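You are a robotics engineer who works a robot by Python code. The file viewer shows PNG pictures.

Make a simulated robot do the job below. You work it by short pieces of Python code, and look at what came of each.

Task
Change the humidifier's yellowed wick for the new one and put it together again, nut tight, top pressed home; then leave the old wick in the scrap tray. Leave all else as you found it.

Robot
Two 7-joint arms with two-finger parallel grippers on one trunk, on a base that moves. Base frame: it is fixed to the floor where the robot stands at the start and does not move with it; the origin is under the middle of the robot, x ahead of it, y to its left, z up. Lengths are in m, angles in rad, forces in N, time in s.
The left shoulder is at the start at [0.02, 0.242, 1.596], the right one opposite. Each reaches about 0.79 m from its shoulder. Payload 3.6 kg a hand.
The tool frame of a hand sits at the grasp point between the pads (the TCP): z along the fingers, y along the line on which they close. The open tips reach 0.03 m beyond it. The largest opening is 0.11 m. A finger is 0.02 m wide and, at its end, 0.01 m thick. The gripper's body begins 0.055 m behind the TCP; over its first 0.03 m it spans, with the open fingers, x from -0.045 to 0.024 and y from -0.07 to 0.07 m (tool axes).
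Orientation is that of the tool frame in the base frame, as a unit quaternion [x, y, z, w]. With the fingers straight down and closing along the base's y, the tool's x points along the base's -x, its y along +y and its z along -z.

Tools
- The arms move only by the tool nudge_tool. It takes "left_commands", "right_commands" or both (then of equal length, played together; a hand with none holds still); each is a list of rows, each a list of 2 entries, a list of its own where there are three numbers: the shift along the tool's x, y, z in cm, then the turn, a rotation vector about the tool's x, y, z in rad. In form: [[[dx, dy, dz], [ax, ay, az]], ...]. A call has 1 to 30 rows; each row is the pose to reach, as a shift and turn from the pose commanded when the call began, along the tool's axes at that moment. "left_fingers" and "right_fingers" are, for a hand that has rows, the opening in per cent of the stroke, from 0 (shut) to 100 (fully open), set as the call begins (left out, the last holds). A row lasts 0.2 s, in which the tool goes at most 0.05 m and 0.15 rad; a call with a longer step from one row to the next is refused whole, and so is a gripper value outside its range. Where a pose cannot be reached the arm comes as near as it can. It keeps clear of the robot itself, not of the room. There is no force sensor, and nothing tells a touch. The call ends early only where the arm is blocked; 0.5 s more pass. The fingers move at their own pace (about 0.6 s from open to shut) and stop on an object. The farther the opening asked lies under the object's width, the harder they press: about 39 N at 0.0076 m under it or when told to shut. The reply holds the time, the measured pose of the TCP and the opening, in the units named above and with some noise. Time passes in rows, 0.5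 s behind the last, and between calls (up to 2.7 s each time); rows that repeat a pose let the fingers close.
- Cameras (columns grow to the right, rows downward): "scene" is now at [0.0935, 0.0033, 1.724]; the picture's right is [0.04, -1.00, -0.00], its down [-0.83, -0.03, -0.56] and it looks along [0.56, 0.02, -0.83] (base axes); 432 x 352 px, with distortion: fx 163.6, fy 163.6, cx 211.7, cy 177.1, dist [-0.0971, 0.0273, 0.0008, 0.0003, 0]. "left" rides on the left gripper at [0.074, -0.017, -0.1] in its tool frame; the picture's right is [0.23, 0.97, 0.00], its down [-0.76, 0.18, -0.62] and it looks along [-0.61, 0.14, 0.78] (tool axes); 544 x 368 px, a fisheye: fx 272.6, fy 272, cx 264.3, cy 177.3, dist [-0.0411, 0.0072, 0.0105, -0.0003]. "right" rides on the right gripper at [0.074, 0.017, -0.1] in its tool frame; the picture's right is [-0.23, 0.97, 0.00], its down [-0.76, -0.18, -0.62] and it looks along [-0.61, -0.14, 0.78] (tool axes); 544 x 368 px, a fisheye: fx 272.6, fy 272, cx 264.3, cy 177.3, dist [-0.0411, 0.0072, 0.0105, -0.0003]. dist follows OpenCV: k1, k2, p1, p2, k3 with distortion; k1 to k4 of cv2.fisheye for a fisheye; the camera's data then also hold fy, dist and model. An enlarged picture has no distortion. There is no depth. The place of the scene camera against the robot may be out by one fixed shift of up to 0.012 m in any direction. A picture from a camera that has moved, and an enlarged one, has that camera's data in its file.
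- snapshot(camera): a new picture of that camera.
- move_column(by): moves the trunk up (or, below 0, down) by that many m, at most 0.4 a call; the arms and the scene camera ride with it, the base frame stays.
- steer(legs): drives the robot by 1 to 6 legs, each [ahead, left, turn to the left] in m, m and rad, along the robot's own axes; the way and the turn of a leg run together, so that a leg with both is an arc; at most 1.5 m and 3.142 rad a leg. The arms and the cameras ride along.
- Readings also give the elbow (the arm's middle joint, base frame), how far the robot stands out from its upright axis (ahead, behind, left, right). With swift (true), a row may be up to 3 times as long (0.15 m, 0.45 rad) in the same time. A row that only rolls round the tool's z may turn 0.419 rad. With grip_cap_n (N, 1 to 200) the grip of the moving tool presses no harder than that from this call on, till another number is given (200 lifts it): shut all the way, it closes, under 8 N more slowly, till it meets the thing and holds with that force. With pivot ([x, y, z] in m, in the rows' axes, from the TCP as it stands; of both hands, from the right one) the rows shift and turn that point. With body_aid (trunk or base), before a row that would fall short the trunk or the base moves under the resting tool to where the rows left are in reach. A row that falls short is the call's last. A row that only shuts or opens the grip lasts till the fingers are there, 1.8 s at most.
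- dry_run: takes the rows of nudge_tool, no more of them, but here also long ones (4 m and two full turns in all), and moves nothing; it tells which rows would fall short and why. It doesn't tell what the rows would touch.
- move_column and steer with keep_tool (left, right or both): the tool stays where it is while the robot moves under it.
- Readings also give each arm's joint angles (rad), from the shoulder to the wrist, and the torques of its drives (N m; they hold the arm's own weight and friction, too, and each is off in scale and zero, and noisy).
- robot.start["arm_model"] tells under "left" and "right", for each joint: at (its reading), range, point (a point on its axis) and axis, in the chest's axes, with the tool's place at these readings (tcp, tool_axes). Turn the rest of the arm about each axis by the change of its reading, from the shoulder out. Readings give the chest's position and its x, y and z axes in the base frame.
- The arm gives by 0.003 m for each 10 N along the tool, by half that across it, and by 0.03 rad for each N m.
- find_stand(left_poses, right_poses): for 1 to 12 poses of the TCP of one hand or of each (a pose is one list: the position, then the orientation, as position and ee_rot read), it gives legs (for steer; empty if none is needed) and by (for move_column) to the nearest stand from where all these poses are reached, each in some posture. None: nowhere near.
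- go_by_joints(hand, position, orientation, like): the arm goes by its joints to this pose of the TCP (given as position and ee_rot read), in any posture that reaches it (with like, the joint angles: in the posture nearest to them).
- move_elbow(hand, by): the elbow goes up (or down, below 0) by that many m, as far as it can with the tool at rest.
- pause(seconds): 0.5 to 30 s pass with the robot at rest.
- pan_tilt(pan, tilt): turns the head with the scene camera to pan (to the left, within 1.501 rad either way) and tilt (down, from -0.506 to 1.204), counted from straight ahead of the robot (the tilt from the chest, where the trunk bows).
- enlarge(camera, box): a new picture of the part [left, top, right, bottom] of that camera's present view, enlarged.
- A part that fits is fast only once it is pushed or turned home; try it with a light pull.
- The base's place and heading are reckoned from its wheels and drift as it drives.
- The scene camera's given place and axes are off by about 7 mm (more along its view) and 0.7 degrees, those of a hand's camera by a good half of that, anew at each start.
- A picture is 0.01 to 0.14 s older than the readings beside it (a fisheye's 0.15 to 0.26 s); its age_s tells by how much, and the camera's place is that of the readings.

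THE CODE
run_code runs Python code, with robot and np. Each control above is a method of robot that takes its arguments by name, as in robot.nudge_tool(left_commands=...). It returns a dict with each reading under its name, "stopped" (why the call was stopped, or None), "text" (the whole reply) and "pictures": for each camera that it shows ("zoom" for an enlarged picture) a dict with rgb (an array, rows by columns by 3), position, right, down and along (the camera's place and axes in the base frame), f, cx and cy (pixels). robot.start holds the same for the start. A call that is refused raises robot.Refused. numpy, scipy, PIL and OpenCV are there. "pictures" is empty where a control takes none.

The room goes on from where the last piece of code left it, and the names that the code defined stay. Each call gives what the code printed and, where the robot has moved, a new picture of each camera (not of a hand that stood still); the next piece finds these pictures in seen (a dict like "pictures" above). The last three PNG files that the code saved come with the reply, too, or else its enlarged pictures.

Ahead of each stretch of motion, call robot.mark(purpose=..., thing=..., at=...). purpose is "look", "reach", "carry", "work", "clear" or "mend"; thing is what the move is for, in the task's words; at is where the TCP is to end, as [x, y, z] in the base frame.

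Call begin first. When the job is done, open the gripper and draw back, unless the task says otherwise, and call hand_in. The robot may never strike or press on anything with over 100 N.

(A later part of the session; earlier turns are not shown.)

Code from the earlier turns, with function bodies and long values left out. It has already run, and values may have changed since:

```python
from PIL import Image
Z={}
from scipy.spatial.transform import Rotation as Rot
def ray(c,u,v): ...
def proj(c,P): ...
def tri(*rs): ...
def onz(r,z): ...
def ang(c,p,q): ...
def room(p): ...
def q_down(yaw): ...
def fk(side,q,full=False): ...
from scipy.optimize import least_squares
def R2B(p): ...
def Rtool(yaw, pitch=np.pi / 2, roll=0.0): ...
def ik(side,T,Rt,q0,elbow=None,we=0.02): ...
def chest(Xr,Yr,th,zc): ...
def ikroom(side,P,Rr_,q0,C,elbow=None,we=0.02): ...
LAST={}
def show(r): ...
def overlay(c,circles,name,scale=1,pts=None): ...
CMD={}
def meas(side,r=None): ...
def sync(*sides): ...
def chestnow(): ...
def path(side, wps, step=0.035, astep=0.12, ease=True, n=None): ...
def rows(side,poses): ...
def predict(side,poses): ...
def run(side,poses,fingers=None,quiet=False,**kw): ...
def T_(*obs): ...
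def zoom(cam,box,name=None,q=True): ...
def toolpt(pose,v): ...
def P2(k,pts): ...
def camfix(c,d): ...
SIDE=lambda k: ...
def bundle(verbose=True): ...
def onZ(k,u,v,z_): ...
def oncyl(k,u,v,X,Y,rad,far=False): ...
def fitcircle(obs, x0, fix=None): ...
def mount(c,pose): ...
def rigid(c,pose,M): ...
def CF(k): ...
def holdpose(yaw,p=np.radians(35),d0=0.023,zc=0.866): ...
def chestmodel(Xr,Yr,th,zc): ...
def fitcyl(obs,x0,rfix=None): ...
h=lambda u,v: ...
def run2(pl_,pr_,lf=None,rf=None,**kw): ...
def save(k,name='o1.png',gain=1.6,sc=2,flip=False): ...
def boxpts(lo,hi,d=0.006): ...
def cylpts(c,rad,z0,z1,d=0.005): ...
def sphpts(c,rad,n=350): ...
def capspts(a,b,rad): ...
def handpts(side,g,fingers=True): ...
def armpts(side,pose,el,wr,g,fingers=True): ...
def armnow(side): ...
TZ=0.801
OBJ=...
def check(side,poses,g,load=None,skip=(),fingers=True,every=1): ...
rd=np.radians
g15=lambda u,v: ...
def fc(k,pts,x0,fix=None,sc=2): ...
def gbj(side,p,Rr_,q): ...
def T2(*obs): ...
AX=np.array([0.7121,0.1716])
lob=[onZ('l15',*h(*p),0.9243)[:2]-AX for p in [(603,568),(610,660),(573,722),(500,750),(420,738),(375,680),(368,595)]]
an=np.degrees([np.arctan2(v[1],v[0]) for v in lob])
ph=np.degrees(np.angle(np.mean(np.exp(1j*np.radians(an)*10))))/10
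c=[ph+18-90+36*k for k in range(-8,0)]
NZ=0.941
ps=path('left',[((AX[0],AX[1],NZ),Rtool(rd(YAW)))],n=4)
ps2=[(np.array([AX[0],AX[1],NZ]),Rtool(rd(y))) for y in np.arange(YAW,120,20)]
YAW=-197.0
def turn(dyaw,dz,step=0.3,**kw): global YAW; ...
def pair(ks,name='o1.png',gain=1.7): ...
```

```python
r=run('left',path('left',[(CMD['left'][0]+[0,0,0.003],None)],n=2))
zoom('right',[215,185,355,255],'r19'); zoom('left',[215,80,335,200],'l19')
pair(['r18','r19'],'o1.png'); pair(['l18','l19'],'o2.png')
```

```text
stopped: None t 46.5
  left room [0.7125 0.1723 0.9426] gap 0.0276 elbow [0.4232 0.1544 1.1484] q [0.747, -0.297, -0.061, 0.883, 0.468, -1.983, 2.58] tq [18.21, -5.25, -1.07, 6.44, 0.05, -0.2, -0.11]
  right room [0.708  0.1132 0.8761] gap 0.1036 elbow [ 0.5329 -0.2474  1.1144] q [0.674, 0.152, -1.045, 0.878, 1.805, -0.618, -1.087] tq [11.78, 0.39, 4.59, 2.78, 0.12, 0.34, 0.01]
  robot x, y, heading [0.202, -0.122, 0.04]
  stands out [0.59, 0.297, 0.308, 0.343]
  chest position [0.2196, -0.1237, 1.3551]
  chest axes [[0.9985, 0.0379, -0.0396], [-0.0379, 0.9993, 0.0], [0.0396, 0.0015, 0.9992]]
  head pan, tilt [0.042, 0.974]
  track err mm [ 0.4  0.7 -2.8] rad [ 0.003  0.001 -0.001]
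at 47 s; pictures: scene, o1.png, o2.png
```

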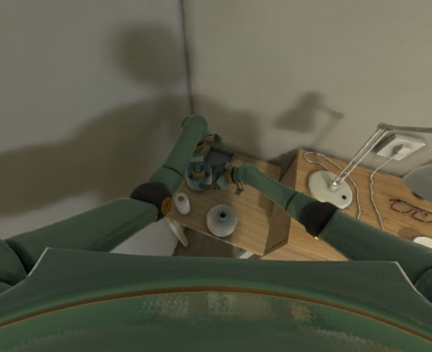

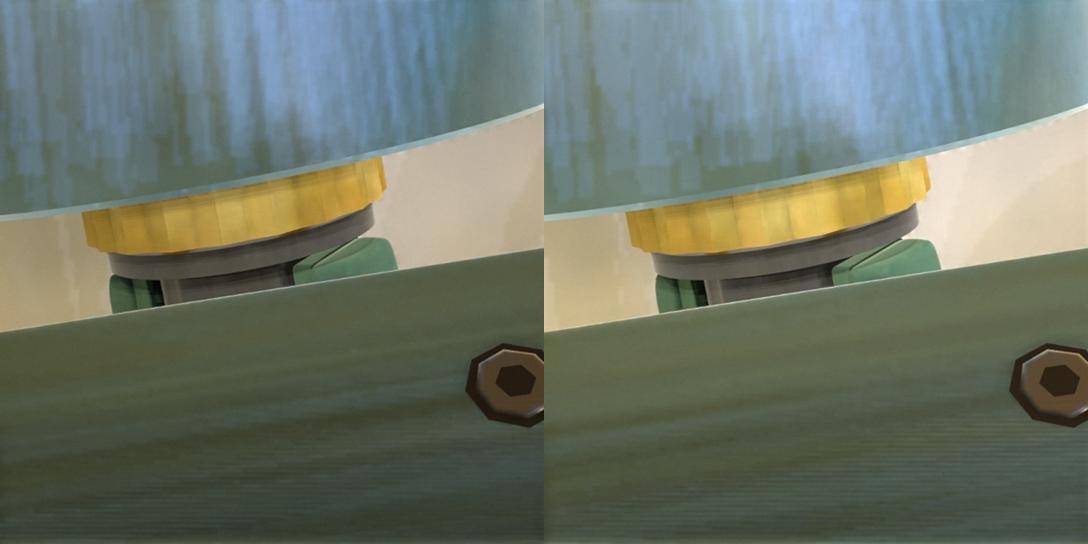

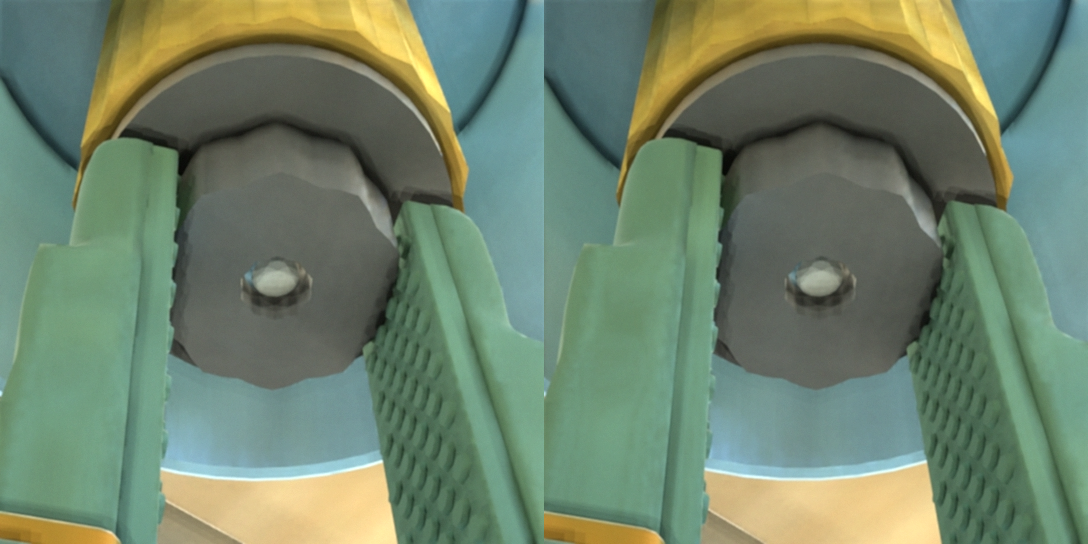

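```python
def roll(dyaw,z1,fingers=None,step=0.38,zprof=None,lead=True,xy=None,quiet=False,**kw):
    global YAW
    n=int(np.ceil(abs(rd(dyaw))/step))+1
    w=np.ones(n); w[0]=0.5; w[-1]=0.5; s=np.cumsum(w)/w.sum()
    p0,R0=CMD['left']; y0=YAW
    d=np.array([*( (0,0) if xy is None else np.array(xy)-p0[:2]),z1-p0[2]])
    zf=zprof or (lambda a:a)
    rw=[[(R0.T@(d*zf(a))*100).tolist(),[0,0,-rd(dyaw*a)]] for a in s]
    if fingers is not None:
        kw['left_fingers']=fingers
        if lead: rw=[[[0,0,0],[0,0,0]]]+rw
    r=robot.nudge_tool(left_commands=rw,**kw); YAW=y0+dyaw; CMD['left']=(p0+d,Rtool(rd(YAW)))
    LAST.update({k:v for k,v in r.items() if k!='pictures'})
    p,Rm=meas('left'); print('t',r['time'],'stop',r['stopped'],'YAW',YAW,'z',round(p[2],4),'err mm',np.round((p-CMD['left'][0])*1000,1),'rad',np.round(Rot.from_matrix(Rm@CMD['left'][1].T).as_rotvec(),3),'gaps',r['left_finger_gap'],r['right_finger_gap'],'elbow',room(np.array(r['left_elbow'])),'\n   q',r['left_joint angles'],'tq',r['left_joint torques'],'R',meas('right')[0],r['right_joint torques'])
    if r['stopped']: print(r['text'])
    return r
r=roll(-316,NZ+0.0015,fingers=42,zprof=lambda a:min(1,3*a))
if not r['stopped'] and room(np.array(r['left_elbow']))[1]<0.245:
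    r=roll(326,NZ+0.0015+0.001+0.0025,fingers=0,zprof=lambda a:(0.001*a+0.0025*max(0,(a-0.75)/0.25))/0.0035)
    zoom('right',[215,185,355,255],'r20'); zoom('left',[215,80,335,200],'l20')
    pair(['r19','r20'],'o1.png'); pair(['l19','l20'],'o2.png')
```

```text
t 50.6 stop None YAW -201.0 z 0.9422 err mm [-0.2  0.7 -0.3] rad [-0.    -0.004 -0.005] gaps 0.0459 0.1035 elbow [0.4317 0.2421 1.1692] 
   q [0.918, 0.04, -0.906, 0.892, 1.253, -1.843, -2.613] tq [16.08, -2.52, 3.7, 3.61, -0.03, -0.08, -0.1] R [0.7077 0.111  0.8757] [14.32, -1.95, 5.5, 4.72, 0.42, 0.77, 0.12]
t 54.6 stop None YAW 125.0 z 0.9436 err mm [-1.1 -0.8 -2.4] rad [-0.003 -0.003 -0.001] gaps 0.0276 0.1035 elbow [0.4233 0.1515 1.1484] 
   q [0.74, -0.312, -0.024, 0.897, 0.435, -1.986, 2.737] tq [16.25, -4.91, -0.73, 5.55, -0.04, -0.36, -0.04] R [0.7088 0.111  0.8753] [13.71, -0.1, 5.71, 3.67, 0.34, 0.88, 0.13]
at 55 s; pictures: scene, left, o1.png, o2.png
```

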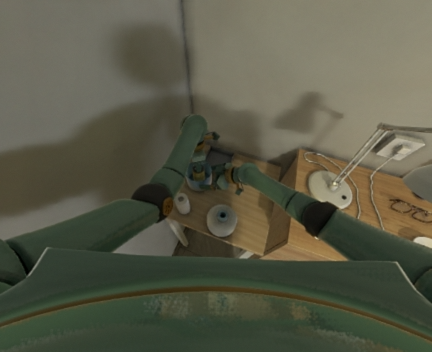

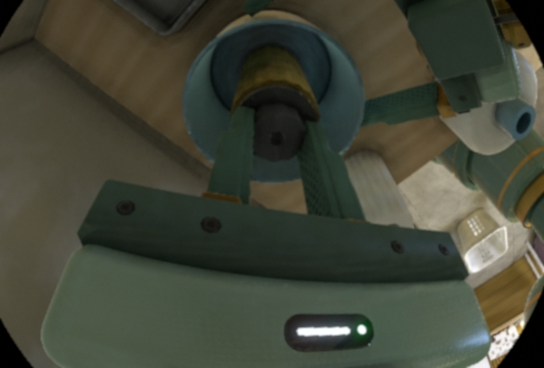

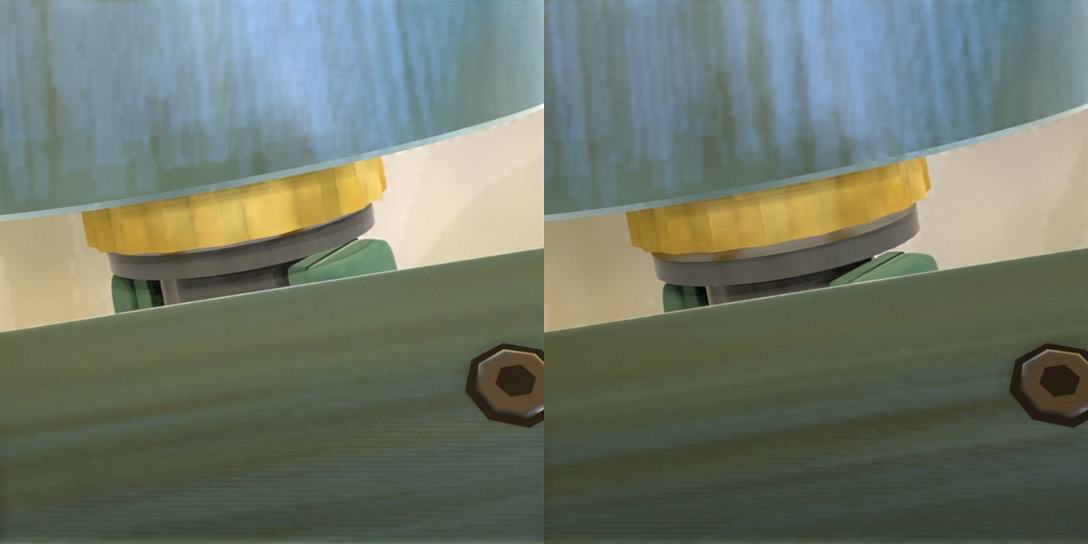

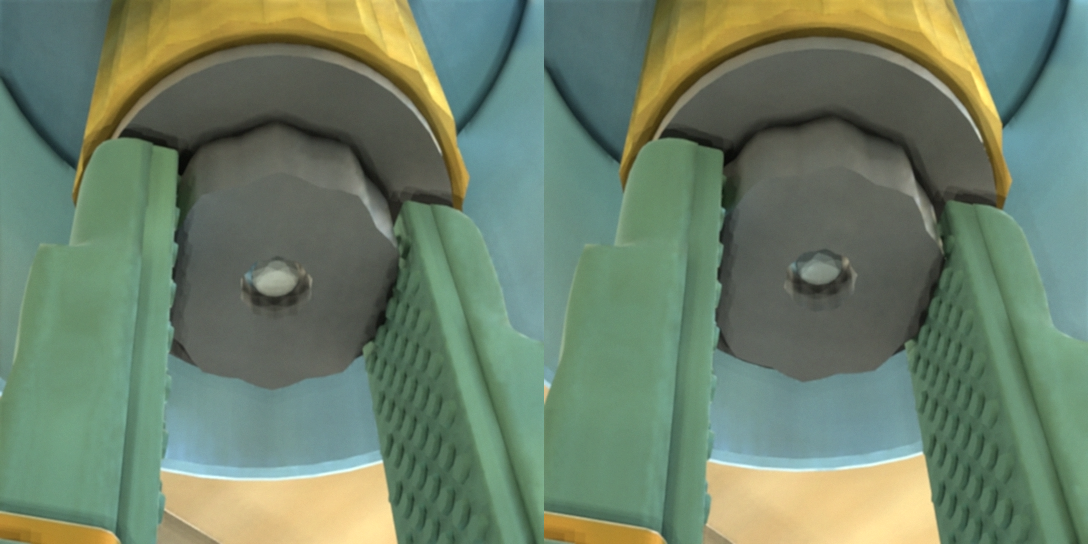

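```python
TOT=638; prevk='20'
def unstroke(tag):
    global TOT,prevk
    z0=NZ+0.0005+TOT/360*0.0012
    r=roll(-324,z0,fingers=42,zprof=lambda a:min(1,3*a))
    if r['stopped'] or room(np.array(r['left_elbow']))[1]>0.255: return
    r=roll(324,z0+0.0011+0.003,fingers=0,zprof=lambda a:(0.0011*a+0.003*max(0,(a-0.75)/0.25))/0.0041); TOT+=324
    zoom('right',[215,185,355,255],'r'+tag); zoom('left',[215,80,335,200],'l'+tag)
    pair(['r'+prevk,'r'+tag],'o1.png'); pair(['l'+prevk,'l'+tag],'o2.png'); prevk=tag
unstroke('21')
```

```text
t 58.6 stop None YAW -199.0 z 0.9429 err mm [-1.5  0.1 -0.7] rad [-0.    -0.004 -0.002] gaps 0.0468 0.1035 elbow [0.4315 0.2426 1.1674] 
   q [0.916, 0.042, -0.901, 0.902, 1.257, -1.852, -2.571] tq [16.02, -1.61, 3.57, 3.7, 0.12, 0.09, -0.18] R [0.7088 0.1109 0.8751] [13.32, -0.37, 5.19, 4.05, 0.37, 0.55, 0.01]
t 62.7 stop None YAW 125.0 z 0.9457 err mm [-0.8  1.5 -2. ] rad [ 0.003 -0.003  0.001] gaps 0.0269 0.1036 elbow [0.4238 0.1526 1.146 ] 
   q [0.742, -0.302, -0.054, 0.902, 0.466, -2.0, 2.759] tq [16.34, -4.75, -0.59, 6.27, -0.17, -0.43, -0.07] R [0.709  0.1112 0.8755] [12.51, 1.14, 5.07, 3.51, 0.15, 0.71, 0.07]
at 63 s; pictures: scene, o1.png, o2.png
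```

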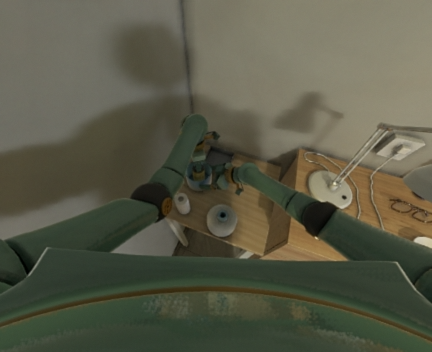

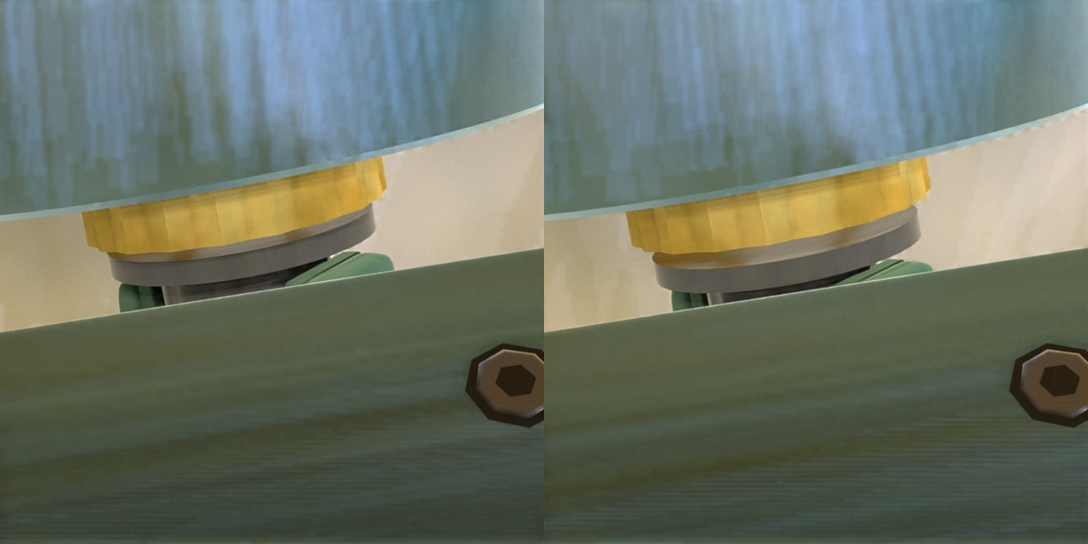

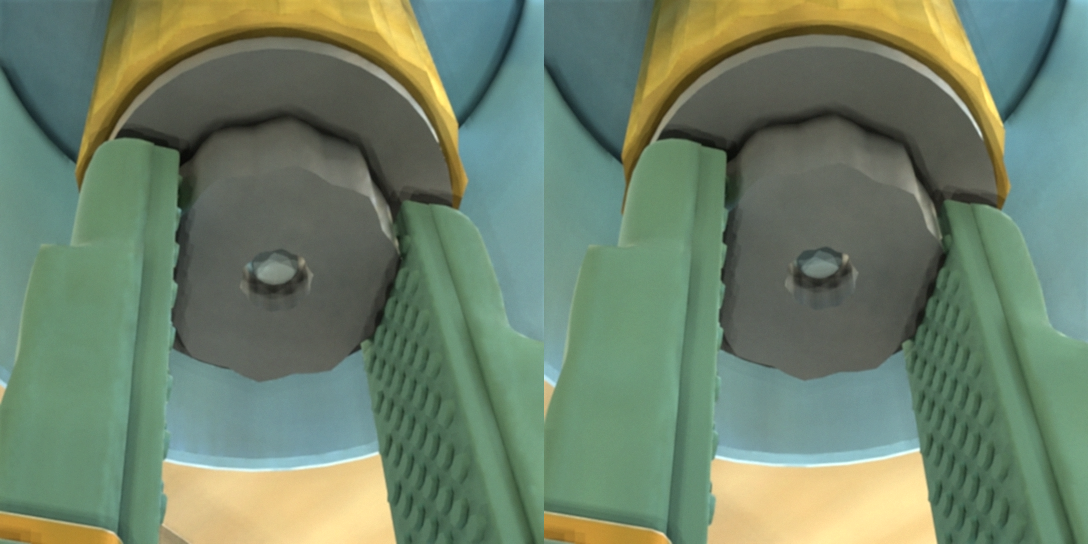

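```python
unstroke('22')
```

```text
t 66.8 stop None YAW -199.0 z 0.943 err mm [-0.1  0.7 -1.7] rad [ 0.004  0.004 -0.004] gaps 0.0457 0.1036 elbow [0.4328 0.2443 1.168 ] 
   q [0.923, 0.037, -0.901, 0.892, 1.26, -1.861, -2.573] tq [16.03, -2.59, 3.88, 3.82, 0.02, 0.13, -0.11] R [0.7092 0.1107 0.875 ] [12.8, -0.37, 4.65, 4.25, 0.28, 0.57, 0.07]
t 70.8 stop None YAW 125.0 z 0.9455 err mm [ 0.3  0.2 -3.3] rad [0.003 0.003 0.001] gaps 0.028 0.1034 elbow [0.4231 0.1557 1.1488] 
   q [0.745, -0.293, -0.072, 0.899, 0.489, -2.005, 2.775] tq [17.23, -5.43, -0.59, 5.92, 0.06, -0.11, -0.15] R [0.7093 0.1109 0.8753] [12.81, -0.12, 5.26, 3.58, 0.4, 0.64, 0.1]
at 71 s; pictures: scene, o1.png, o2.png
```

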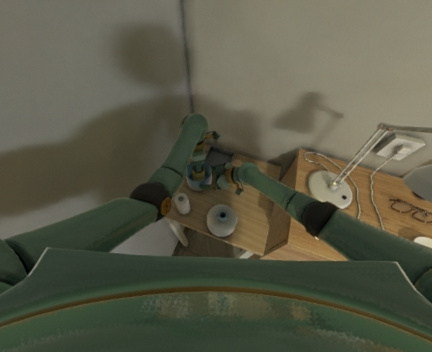

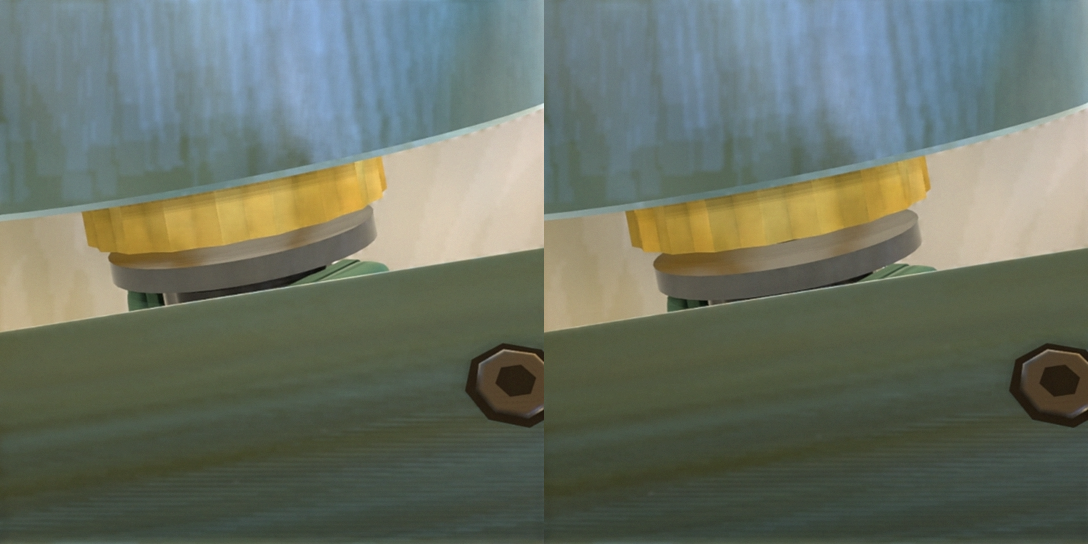

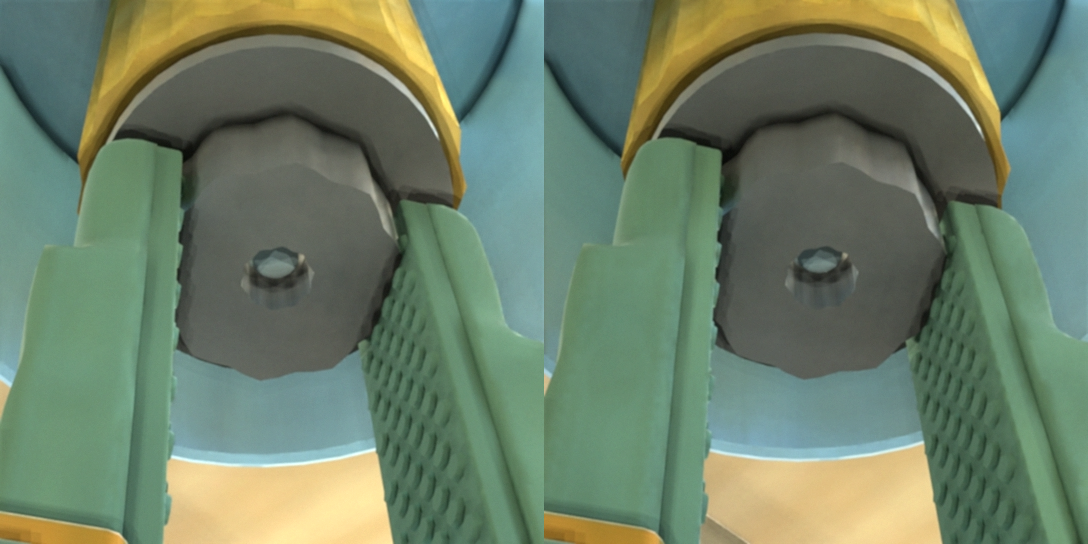

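```python
unstroke('23')
def flange_z(k):
    im=Z[k]['rgb'].astype(float); out=[]
    for x in (150,):
        col=im[225:310,x-6:x+7].mean(1); out.append(np.round(col.sum(1)).astype(int).tolist())
    return out
for k in ('r21','r22','r23'): print(k,Z[k]['f'],flange_z(k))
```

```text
t 74.8 stop None YAW -199.0 z 0.9451 err mm [-0.3  0.3 -0.7] rad [ 0.004 -0.002  0.001] gaps 0.0459 0.1034 elbow [0.4331 0.2438 1.1689] 
   q [0.92, 0.042, -0.906, 0.906, 1.26, -1.862, -2.559] tq [15.52, -1.62, 3.82, 3.84, 0.04, -0.02, -0.11] R [0.7092 0.1106 0.875 ] [12.84, -1.58, 5.12, 4.26, 0.35, 0.33, 0.0]
t 79.3 stop None YAW 125.0 z 0.9552 err mm [0.7 7.  5.3] rad [ 0.028 -0.004  0.01 ] gaps 0.0288 0.0 elbow [0.4215 0.1533 1.1477] 
   q [0.747, -0.297, -0.066, 0.927, 0.475, -2.037, 2.789] tq [6.53, -13.06, -1.19, 0.25, 3.22, 1.31, -0.1] R [0.7088 0.1018 0.8718] [18.28, -12.0, 5.98, 10.23, 1.57, 1.66, 0.0]
r21 992.1 [[211, 211, 211, 210, 209, 209, 207, 206, 205, 205, 204, 205, 205, 204, 205, 204, 203, 205, 207, 208, 207, 206, 204, 203, 204, 208, 212, 180, 141, 139, 142, 141, 139, 140, 143, 146, 149, 155, 165, 173, 181, 187, 202, 202, 159, 139, 144, 145, 145, 146, 147, 147, 147, 147, 147, 147, 148, 148, 147, 149, 152, 151, 152, 153, 153, 152, 153, 143, 101, 81, 83, 83, 83, 83, 84, 84, 84, 89, 100, 104, 102, 109, 166, 242, 234]]
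r22 992.1 [[227, 226, 224, 222, 220, 220, 218, 217, 216, 215, 215, 216, 215, 214, 212, 210, 210, 212, 211, 209, 207, 209, 207, 205, 205, 205, 211, 181, 136, 133, 135, 136, 134, 133, 133, 133, 131, 131, 136, 140, 143, 147, 156, 163, 166, 170, 173, 176, 179, 184, 178, 151, 144, 148, 148, 148, 147, 148, 148, 149, 148, 148, 147, 147, 149, 149, 150, 150, 150, 149, 149, 147, 149, 153, 137, 87, 76, 79, 79, 81, 83, 89, 147, 225, 221]]
r23 992.1 [[206, 208, 210, 210, 211, 213, 213, 215, 218, 219, 218, 218, 219, 218, 216, 216, 215, 217, 217, 216, 215, 216, 217, 216, 214, 215, 213, 214, 213, 212, 215, 215, 215, 217, 216, 218, 218, 218, 214, 214, 213, 214, 213, 212, 211, 211, 212, 212, 211, 211, 210, 211, 210, 210, 209, 209, 209, 208, 207, 205, 207, 206, 211, 260, 329, 356, 352, 347, 345, 343, 344, 344, 343, 343, 343, 342, 344, 345, 344, 344, 345, 347, 340, 300, 226]]
at 79 s; pictures: scene, right, left, o1.png, o2.png
```

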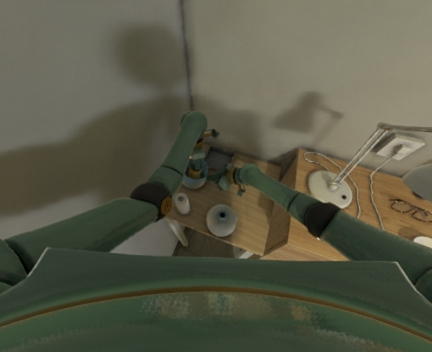

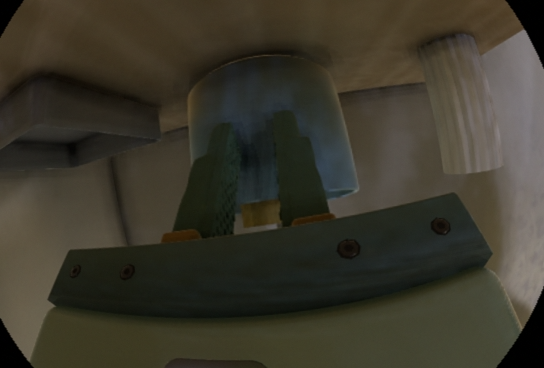

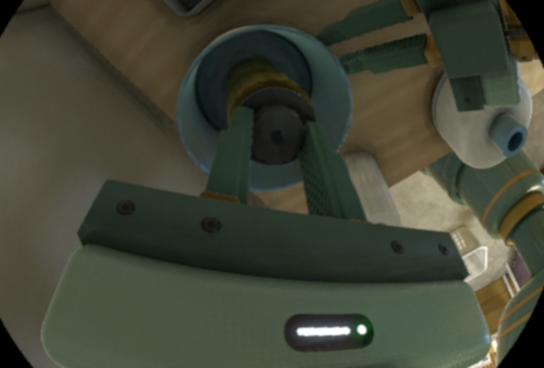

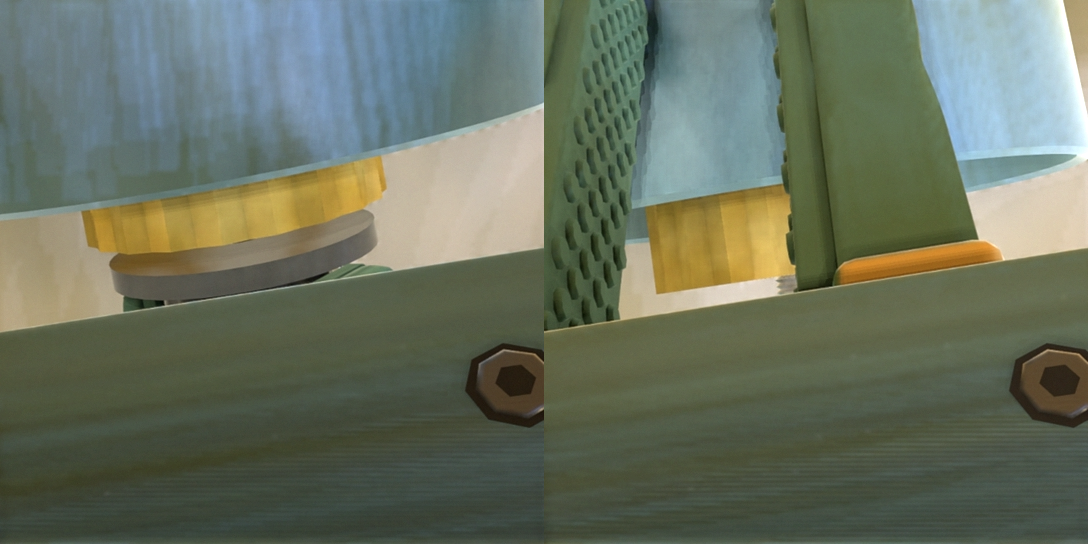

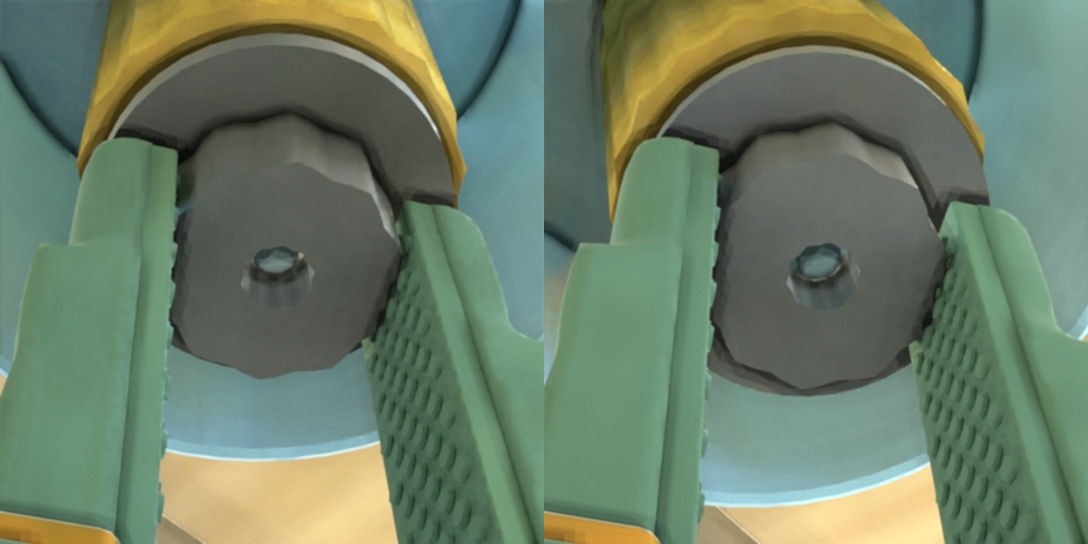

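```python
zoom('right',[130,25,410,250],'r24'); zoom('left',[160,5,380,210],'l24'); zoom('scene',[175,145,245,205],'s24')
save('r24','o1.png',1.6,1.5); save('l24','o2.png',1.5,1.5); save('s24','o3.png',1.5,2)
print(meas('left'),meas('right'),CMD['right'])
```

```text
(array([0.7128, 0.1786, 0.9552]), array([[ 0.5819, -0.8132,  0.0036],
       [-0.813 , -0.5816,  0.0284],
       [-0.021 , -0.0195, -0.9996]])) (array([0.7088, 0.1018, 0.8718]), array([[-0.0437, -0.9973,  0.0585],
       [-0.5892,  0.0731,  0.8047],
       [-0.8068,  0.0007, -0.5908]])) (array([0.7086, 0.1131, 0.874 ]), array([[-0.04  , -0.9976,  0.0571],
       [-0.5722,  0.0698,  0.8172],
       [-0.8192,  0.    , -0.5736]]))
at 79 s; pictures: o1.png, o2.png, o3.png
```

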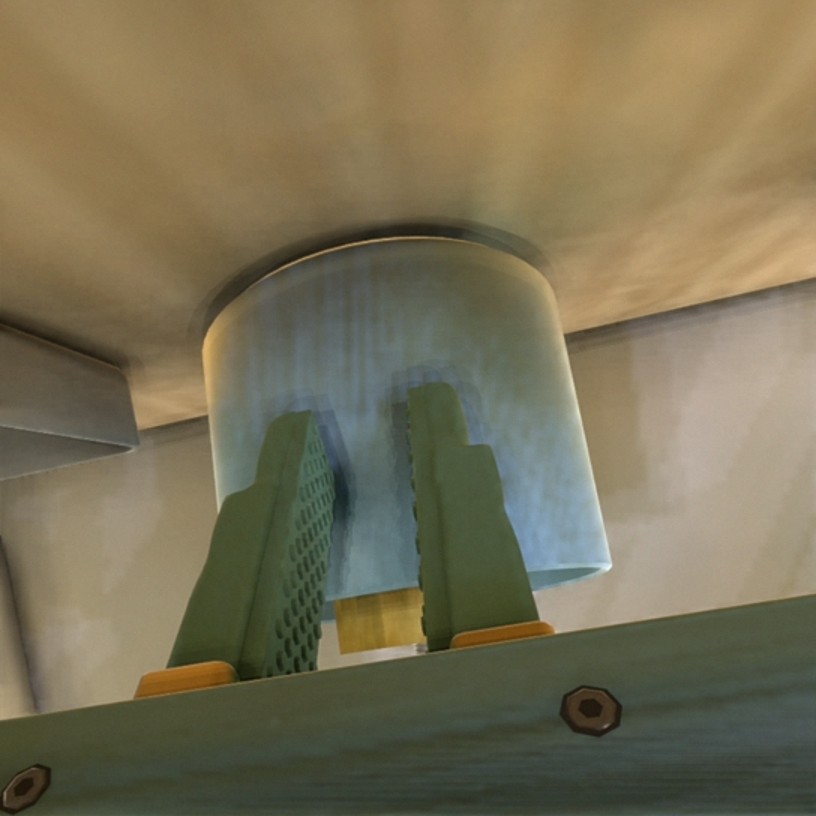

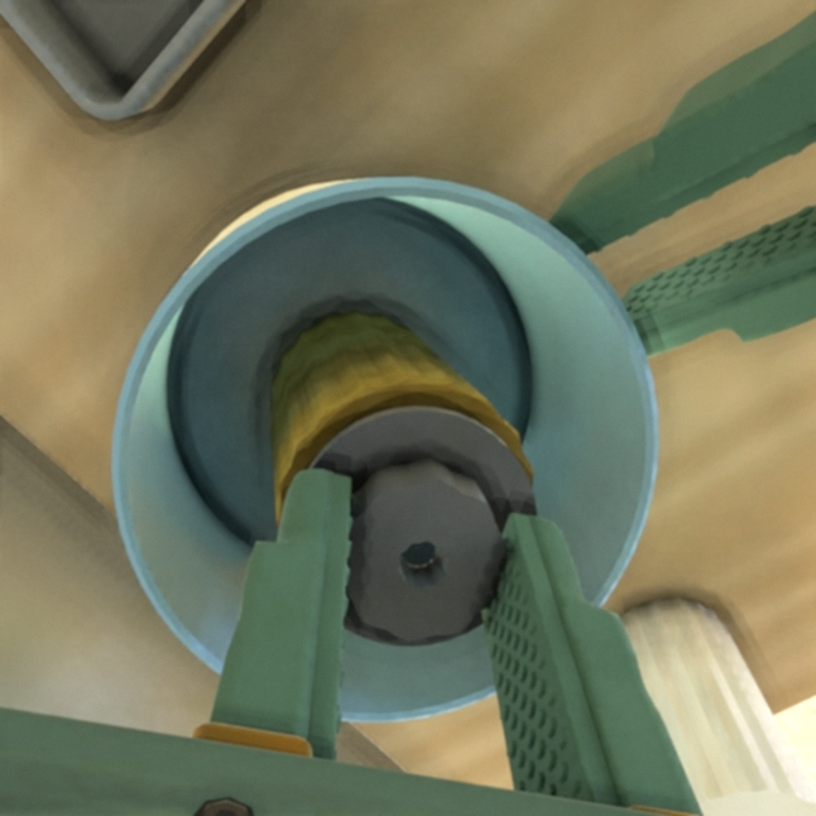

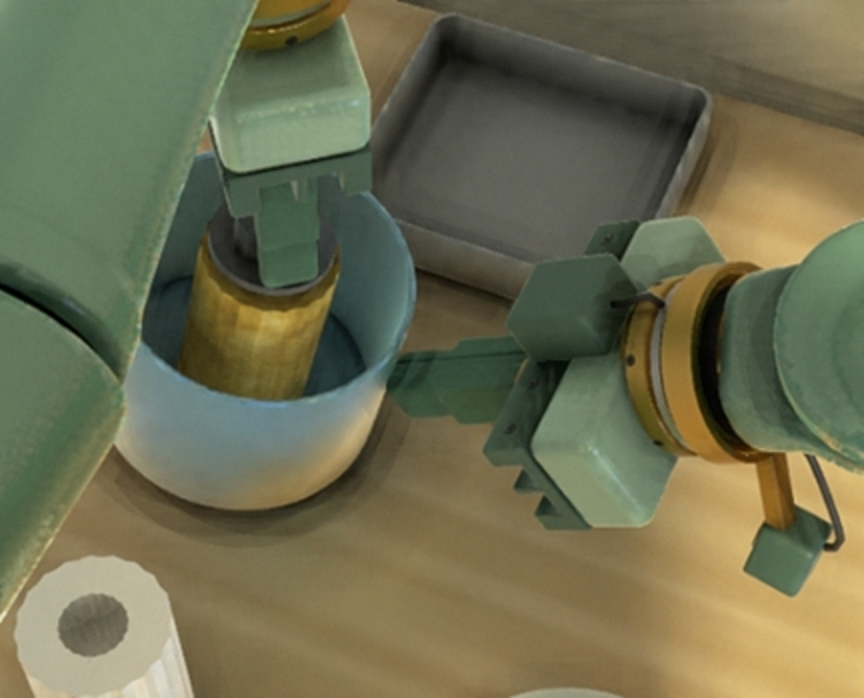

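```python
u_=np.array([np.cos(rd(86)),np.sin(rd(86)),0])
robot.mark(purpose='mend',thing='humidifier base',at=R2B(CMD['right'][0]-0.025*u_).tolist())
r=run2(path('left',[(np.array([0.7125,0.180,0.952]),None)],n=3),path('right',[(CMD['right'][0]-0.025*u_,None)],n=3),rf=100)
zoom('right',[130,25,410,250],'r25'); zoom('left',[160,5,380,210],'l25'); zoom('scene',[175,145,245,205],'s25')
save('r25','o1.png',1.6,1.5); save('l25','o2.png',1.5,1.5); save('s25','o3.png',1.5,2)
```

```text
stopped: None t 80.3
  left room [0.712  0.1829 0.9538] gap 0.0287 elbow [0.4242 0.1584 1.145 ] q [0.749, -0.29, -0.051, 0.927, 0.492, -2.04, 2.775] tq [10.91, -5.22, -0.52, 3.06, 0.73, 0.16, -0.12]
  right room [0.7049 0.0878 0.876 ] gap 0.1101 elbow [ 0.5306 -0.2715  1.1062] q [0.641, 0.236, -1.045, 0.981, 1.784, -0.618, -1.045] tq [11.29, -0.23, 5.05, 3.8, 0.38, 0.25, -0.05]
  robot x, y, heading [0.202, -0.122, 0.04]
  stands out [0.595, 0.297, 0.309, 0.368]
  chest position [0.2196, -0.1234, 1.3529]
  chest axes [[0.9985, 0.0379, -0.0392], [-0.038, 0.9993, -0.0004], [0.0392, 0.0019, 0.9992]]
  head pan, tilt [0.042, 0.974]
  track left [-0.5  2.9  1.8] [ 0.007 -0.005  0.009]
  track right [-2.  -0.3  2. ] [-0.006  0.001 -0.007]
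at 80 s; pictures: scene, right, left, o1.png, o2.png, o3.png
```

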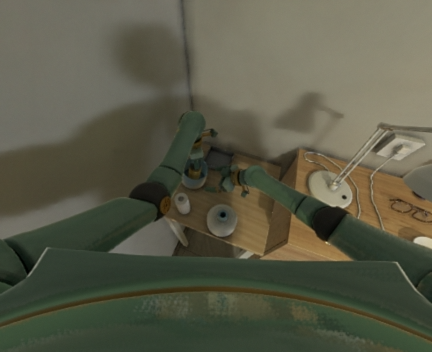

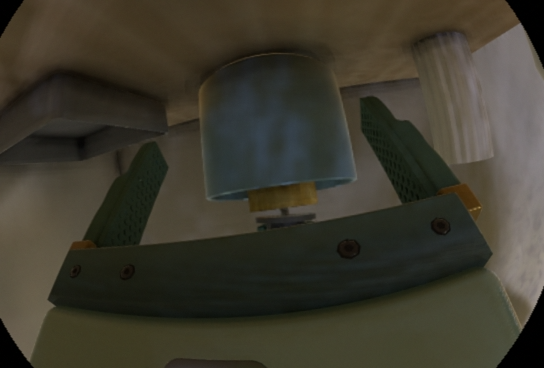

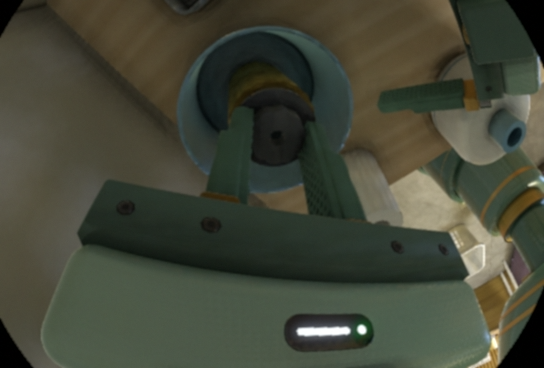

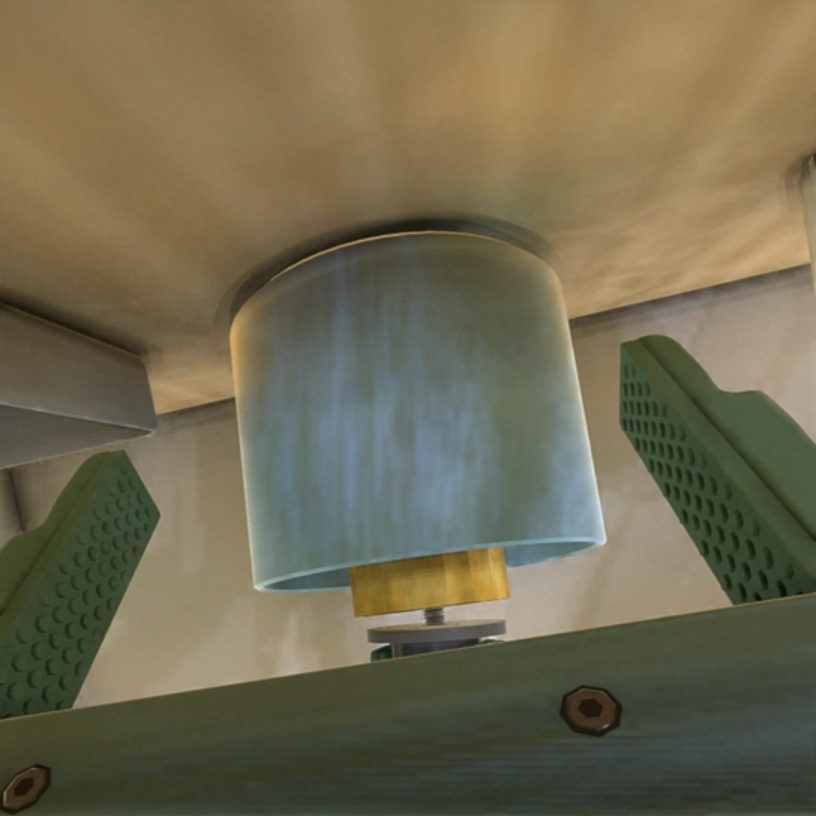

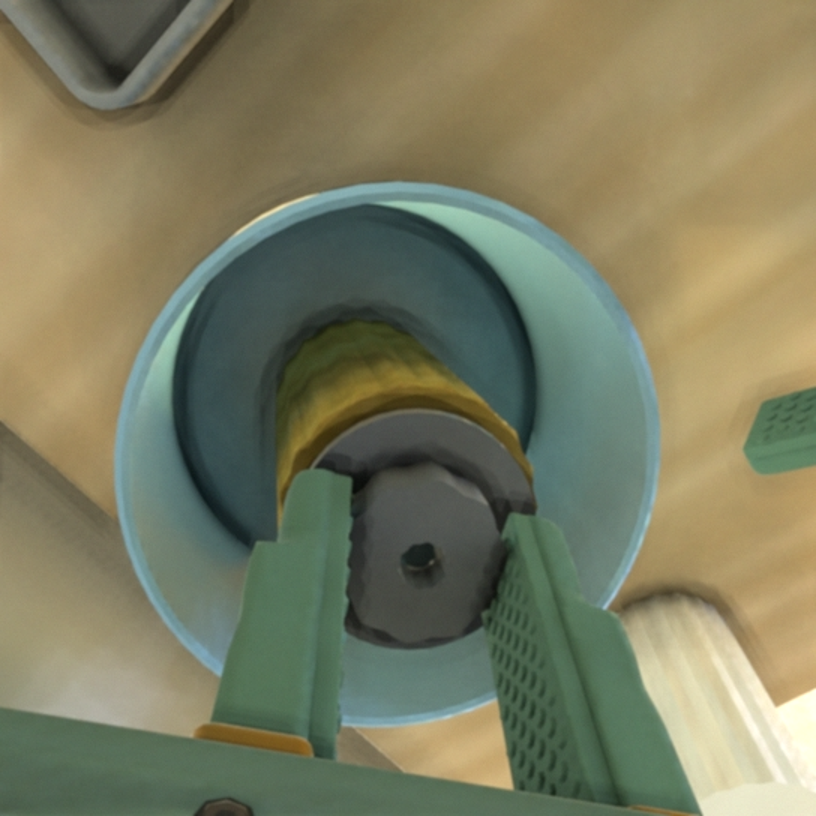

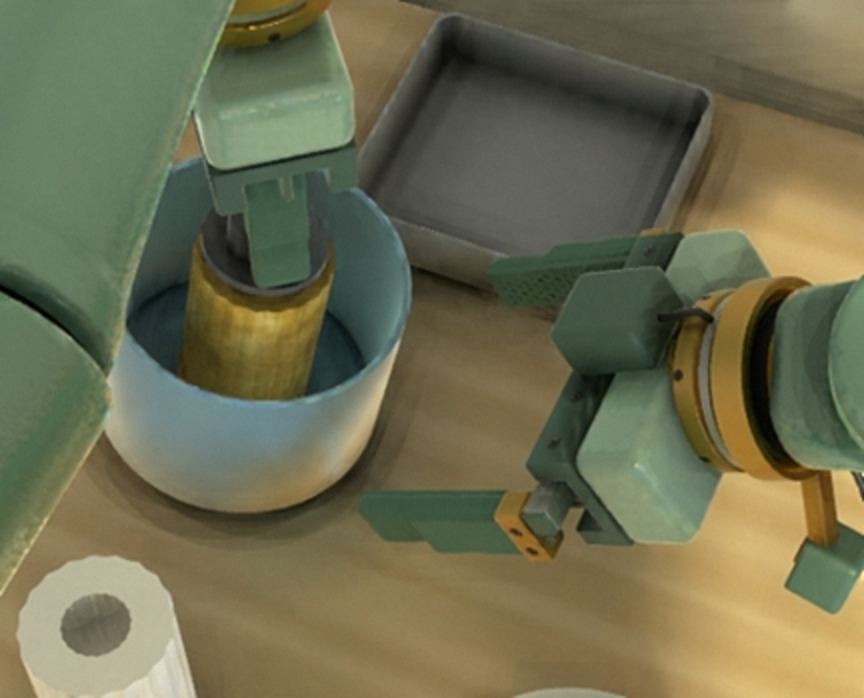

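```python
def fitbase(obs,x0,upright=False):
    # obs: (key,u,v,height,radius) points on circles of the base; x=(rim centre xyz, tilt about X, tilt about Y)
    rs=[(room(o),room(d),hh,rr) for (o,d),hh,rr in [(ray(CF(k),u,v),hh,rr) for k,u,v,hh,rr in obs]]
    t=np.linspace(0,2*np.pi,720,endpoint=False)
    def f(x):
        Rb=Rot.from_rotvec([x[3],x[4],0]).as_matrix(); out=[]
        for o,d,hh,rr in rs:
            ob=Rb.T@(o-x[:3]); db=Rb.T@d
            p=ob+db*(hh-ob[2])/db[2]
            if abs(db[2])>0.4: out.append((np.linalg.norm(p[:2])-rr)*abs(db[2])*1.2)
            else:
                P=np.stack([rr*np.cos(t),rr*np.sin(t),hh+0*t],1)-ob; out.append(np.linalg.norm(np.cross(P,db),axis=1).min())
        return out
    s=least_squares(f,x0,x_scale=[.001,.001,.001,.01,.01],diff_step=1e-4); return s.x,np.round(s.fun*1000,1)
ob=[('l25',*g15(*p),0,0.0596) for p in [(115,470),(661,430),(400,181),(380,727),(185,280),(590,260),(610,603),(215,670)]]
ob+=[('l25',*g15(*p),-0.0875,0.0565) for p in [(173,390),(537,380),(370,205),(245,538),(485,252),(215,275)]]
ob+=[('r25',*g15(*p),0,0.0596) for p in [(253,586),(606,541),(430,551),(300,592),(560,557)]]
ob+=[('r25',*g15(*p),-0.0905,0.0585) for p in [(430,231),(300,260),(530,250),(232,325)]]
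x,e=fitbase(ob,[0.71,0.19,0.9,0.15,0.0]); print(x,np.degrees(x[3:]),e)
Rb=Rot.from_rotvec([x[3],x[4],0]).as_matrix(); bot=x[:3]+Rb@[0,0,-0.0914]; print('bottom centre',bot)
dn=-np.array([0,0,1.])+Rb[:,2]*Rb[2,2]; dn/=np.linalg.norm(dn); piv=bot+0.058*dn; print('pivot',piv)
pl=meas('left'); print('tcp in base axes',Rb.T@(pl[0]-x[:3]))
print('upright rim centre',piv+Rb.T@(x[:3]-piv),'tcp',piv+Rb.T@(pl[0]-piv))
```

```text
[0.7116 0.1886 0.8993 0.1851 0.0235] [10.6057  1.3485] [ 0.1 -0.4 -0.3  0.2 -0.1 -0.2 -0.4 -0.2  1.1 -0.1 -0.6 -0.5  1.1  0.1
  1.1  1.6  0.2  0.1  0.7 -0.1 -0.2  0.7  0.1]
bottom centre [0.7095 0.2054 0.8094]
pivot [0.7166 0.1488 0.7987]
tcp in base axes [-0.0009  0.0045  0.0547]
upright rim centre [0.7093 0.2064 0.8901] tcp [0.7084 0.2108 0.9447]
at 80 s; pictures: none, as the robot has not moved
```

```python
rv=np.array([x[3],x[4],0]); th0=np.linalg.norm(rv)
rel_p=Rb.T@(pl[0]-x[:3]); rel_R=Rb.T@pl[1]
ps=[]
for a in (0.0,0.12,0.3,0.5,0.7,0.88,1.0,1.0):
    th=th0*(1-a); Ra=Rot.from_rotvec(rv*(1-a)).as_matrix()
    c=x[:3]*(1-a)+np.array([0.713,0.170,0])*a
    c[2]=0.7987+0.002*a+0.0914*np.cos(th)+0.058*np.sin(th)+0.0025
    ps.append((c+Ra@rel_p,Ra@rel_R))
ps[-1]=(ps[-1][0]-[0,0,0.003],ps[-1][1])
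for p,_ in ps: print(p)
check('left',ps,0.03,skip=('stem','stack','base'))
```

```text
[0.712  0.1829 0.9563]
[0.712  0.1819 0.9557]
[0.712  0.1803 0.9548]
[0.712  0.1787 0.9534]
[0.7121 0.177  0.9519]
[0.7121 0.1755 0.9504]
[0.7121 0.1745 0.9493]
[0.7121 0.1745 0.9463]
rows 8 ik err 0 joint margin (np.float64(0.11), 'j2', 0) end q [ 0.74 -0.28  0.04  0.93  0.61 -2.01  2.69] elbow [0.4209 0.1635 1.1418]
{('arm', 'wall'): (0.052, 7)}
at 80 s; pictures: none, as the robot has not moved
```

```python
robot.mark(purpose='mend',thing='humidifier base',at=R2B(ps[-1][0]).tolist())
r=run('left',ps)
zoom('right',[130,25,410,250],'r26'); zoom('left',[160,5,380,210],'l26'); zoom('scene',[175,145,245,205],'s26')
save('r26','o1.png',1.6,1.5); save('l26','o2.png',1.5,1.5); save('s26','o3.png',1.5,2)
```

```text
stopped: None t 82.2
  left room [0.7139 0.1797 0.9572] gap 0.0287 elbow [0.4198 0.1608 1.1439] q [0.74, -0.279, 0.045, 0.962, 0.599, -2.035, 2.695] tq [2.08, -7.21, -0.75, -2.08, 1.76, 0.65, -0.11]
  right room [0.7046 0.0871 0.8753] gap 0.1101 elbow [ 0.5307 -0.274   1.107 ] q [0.639, 0.234, -1.044, 0.979, 1.785, -0.62, -1.049] tq [12.11, -0.07, 5.29, 3.79, 0.3, 0.35, 0.01]
  robot x, y, heading [0.202, -0.1219, 0.04]
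  stands out [0.597, 0.297, 0.309, 0.368]
  chest position [0.2173, -0.1231, 1.356]
  chest axes [[0.9986, 0.0381, -0.0379], [-0.0382, 0.9993, -0.0008], [0.0379, 0.0023, 0.9993]]
  head pan, tilt [0.042, 0.974]
  track err mm [ 1.8  5.2 10.9] rad [ 0.022 -0.019  0.001]
at 82 s; pictures: scene, left, o1.png, o2.png, o3.png
```

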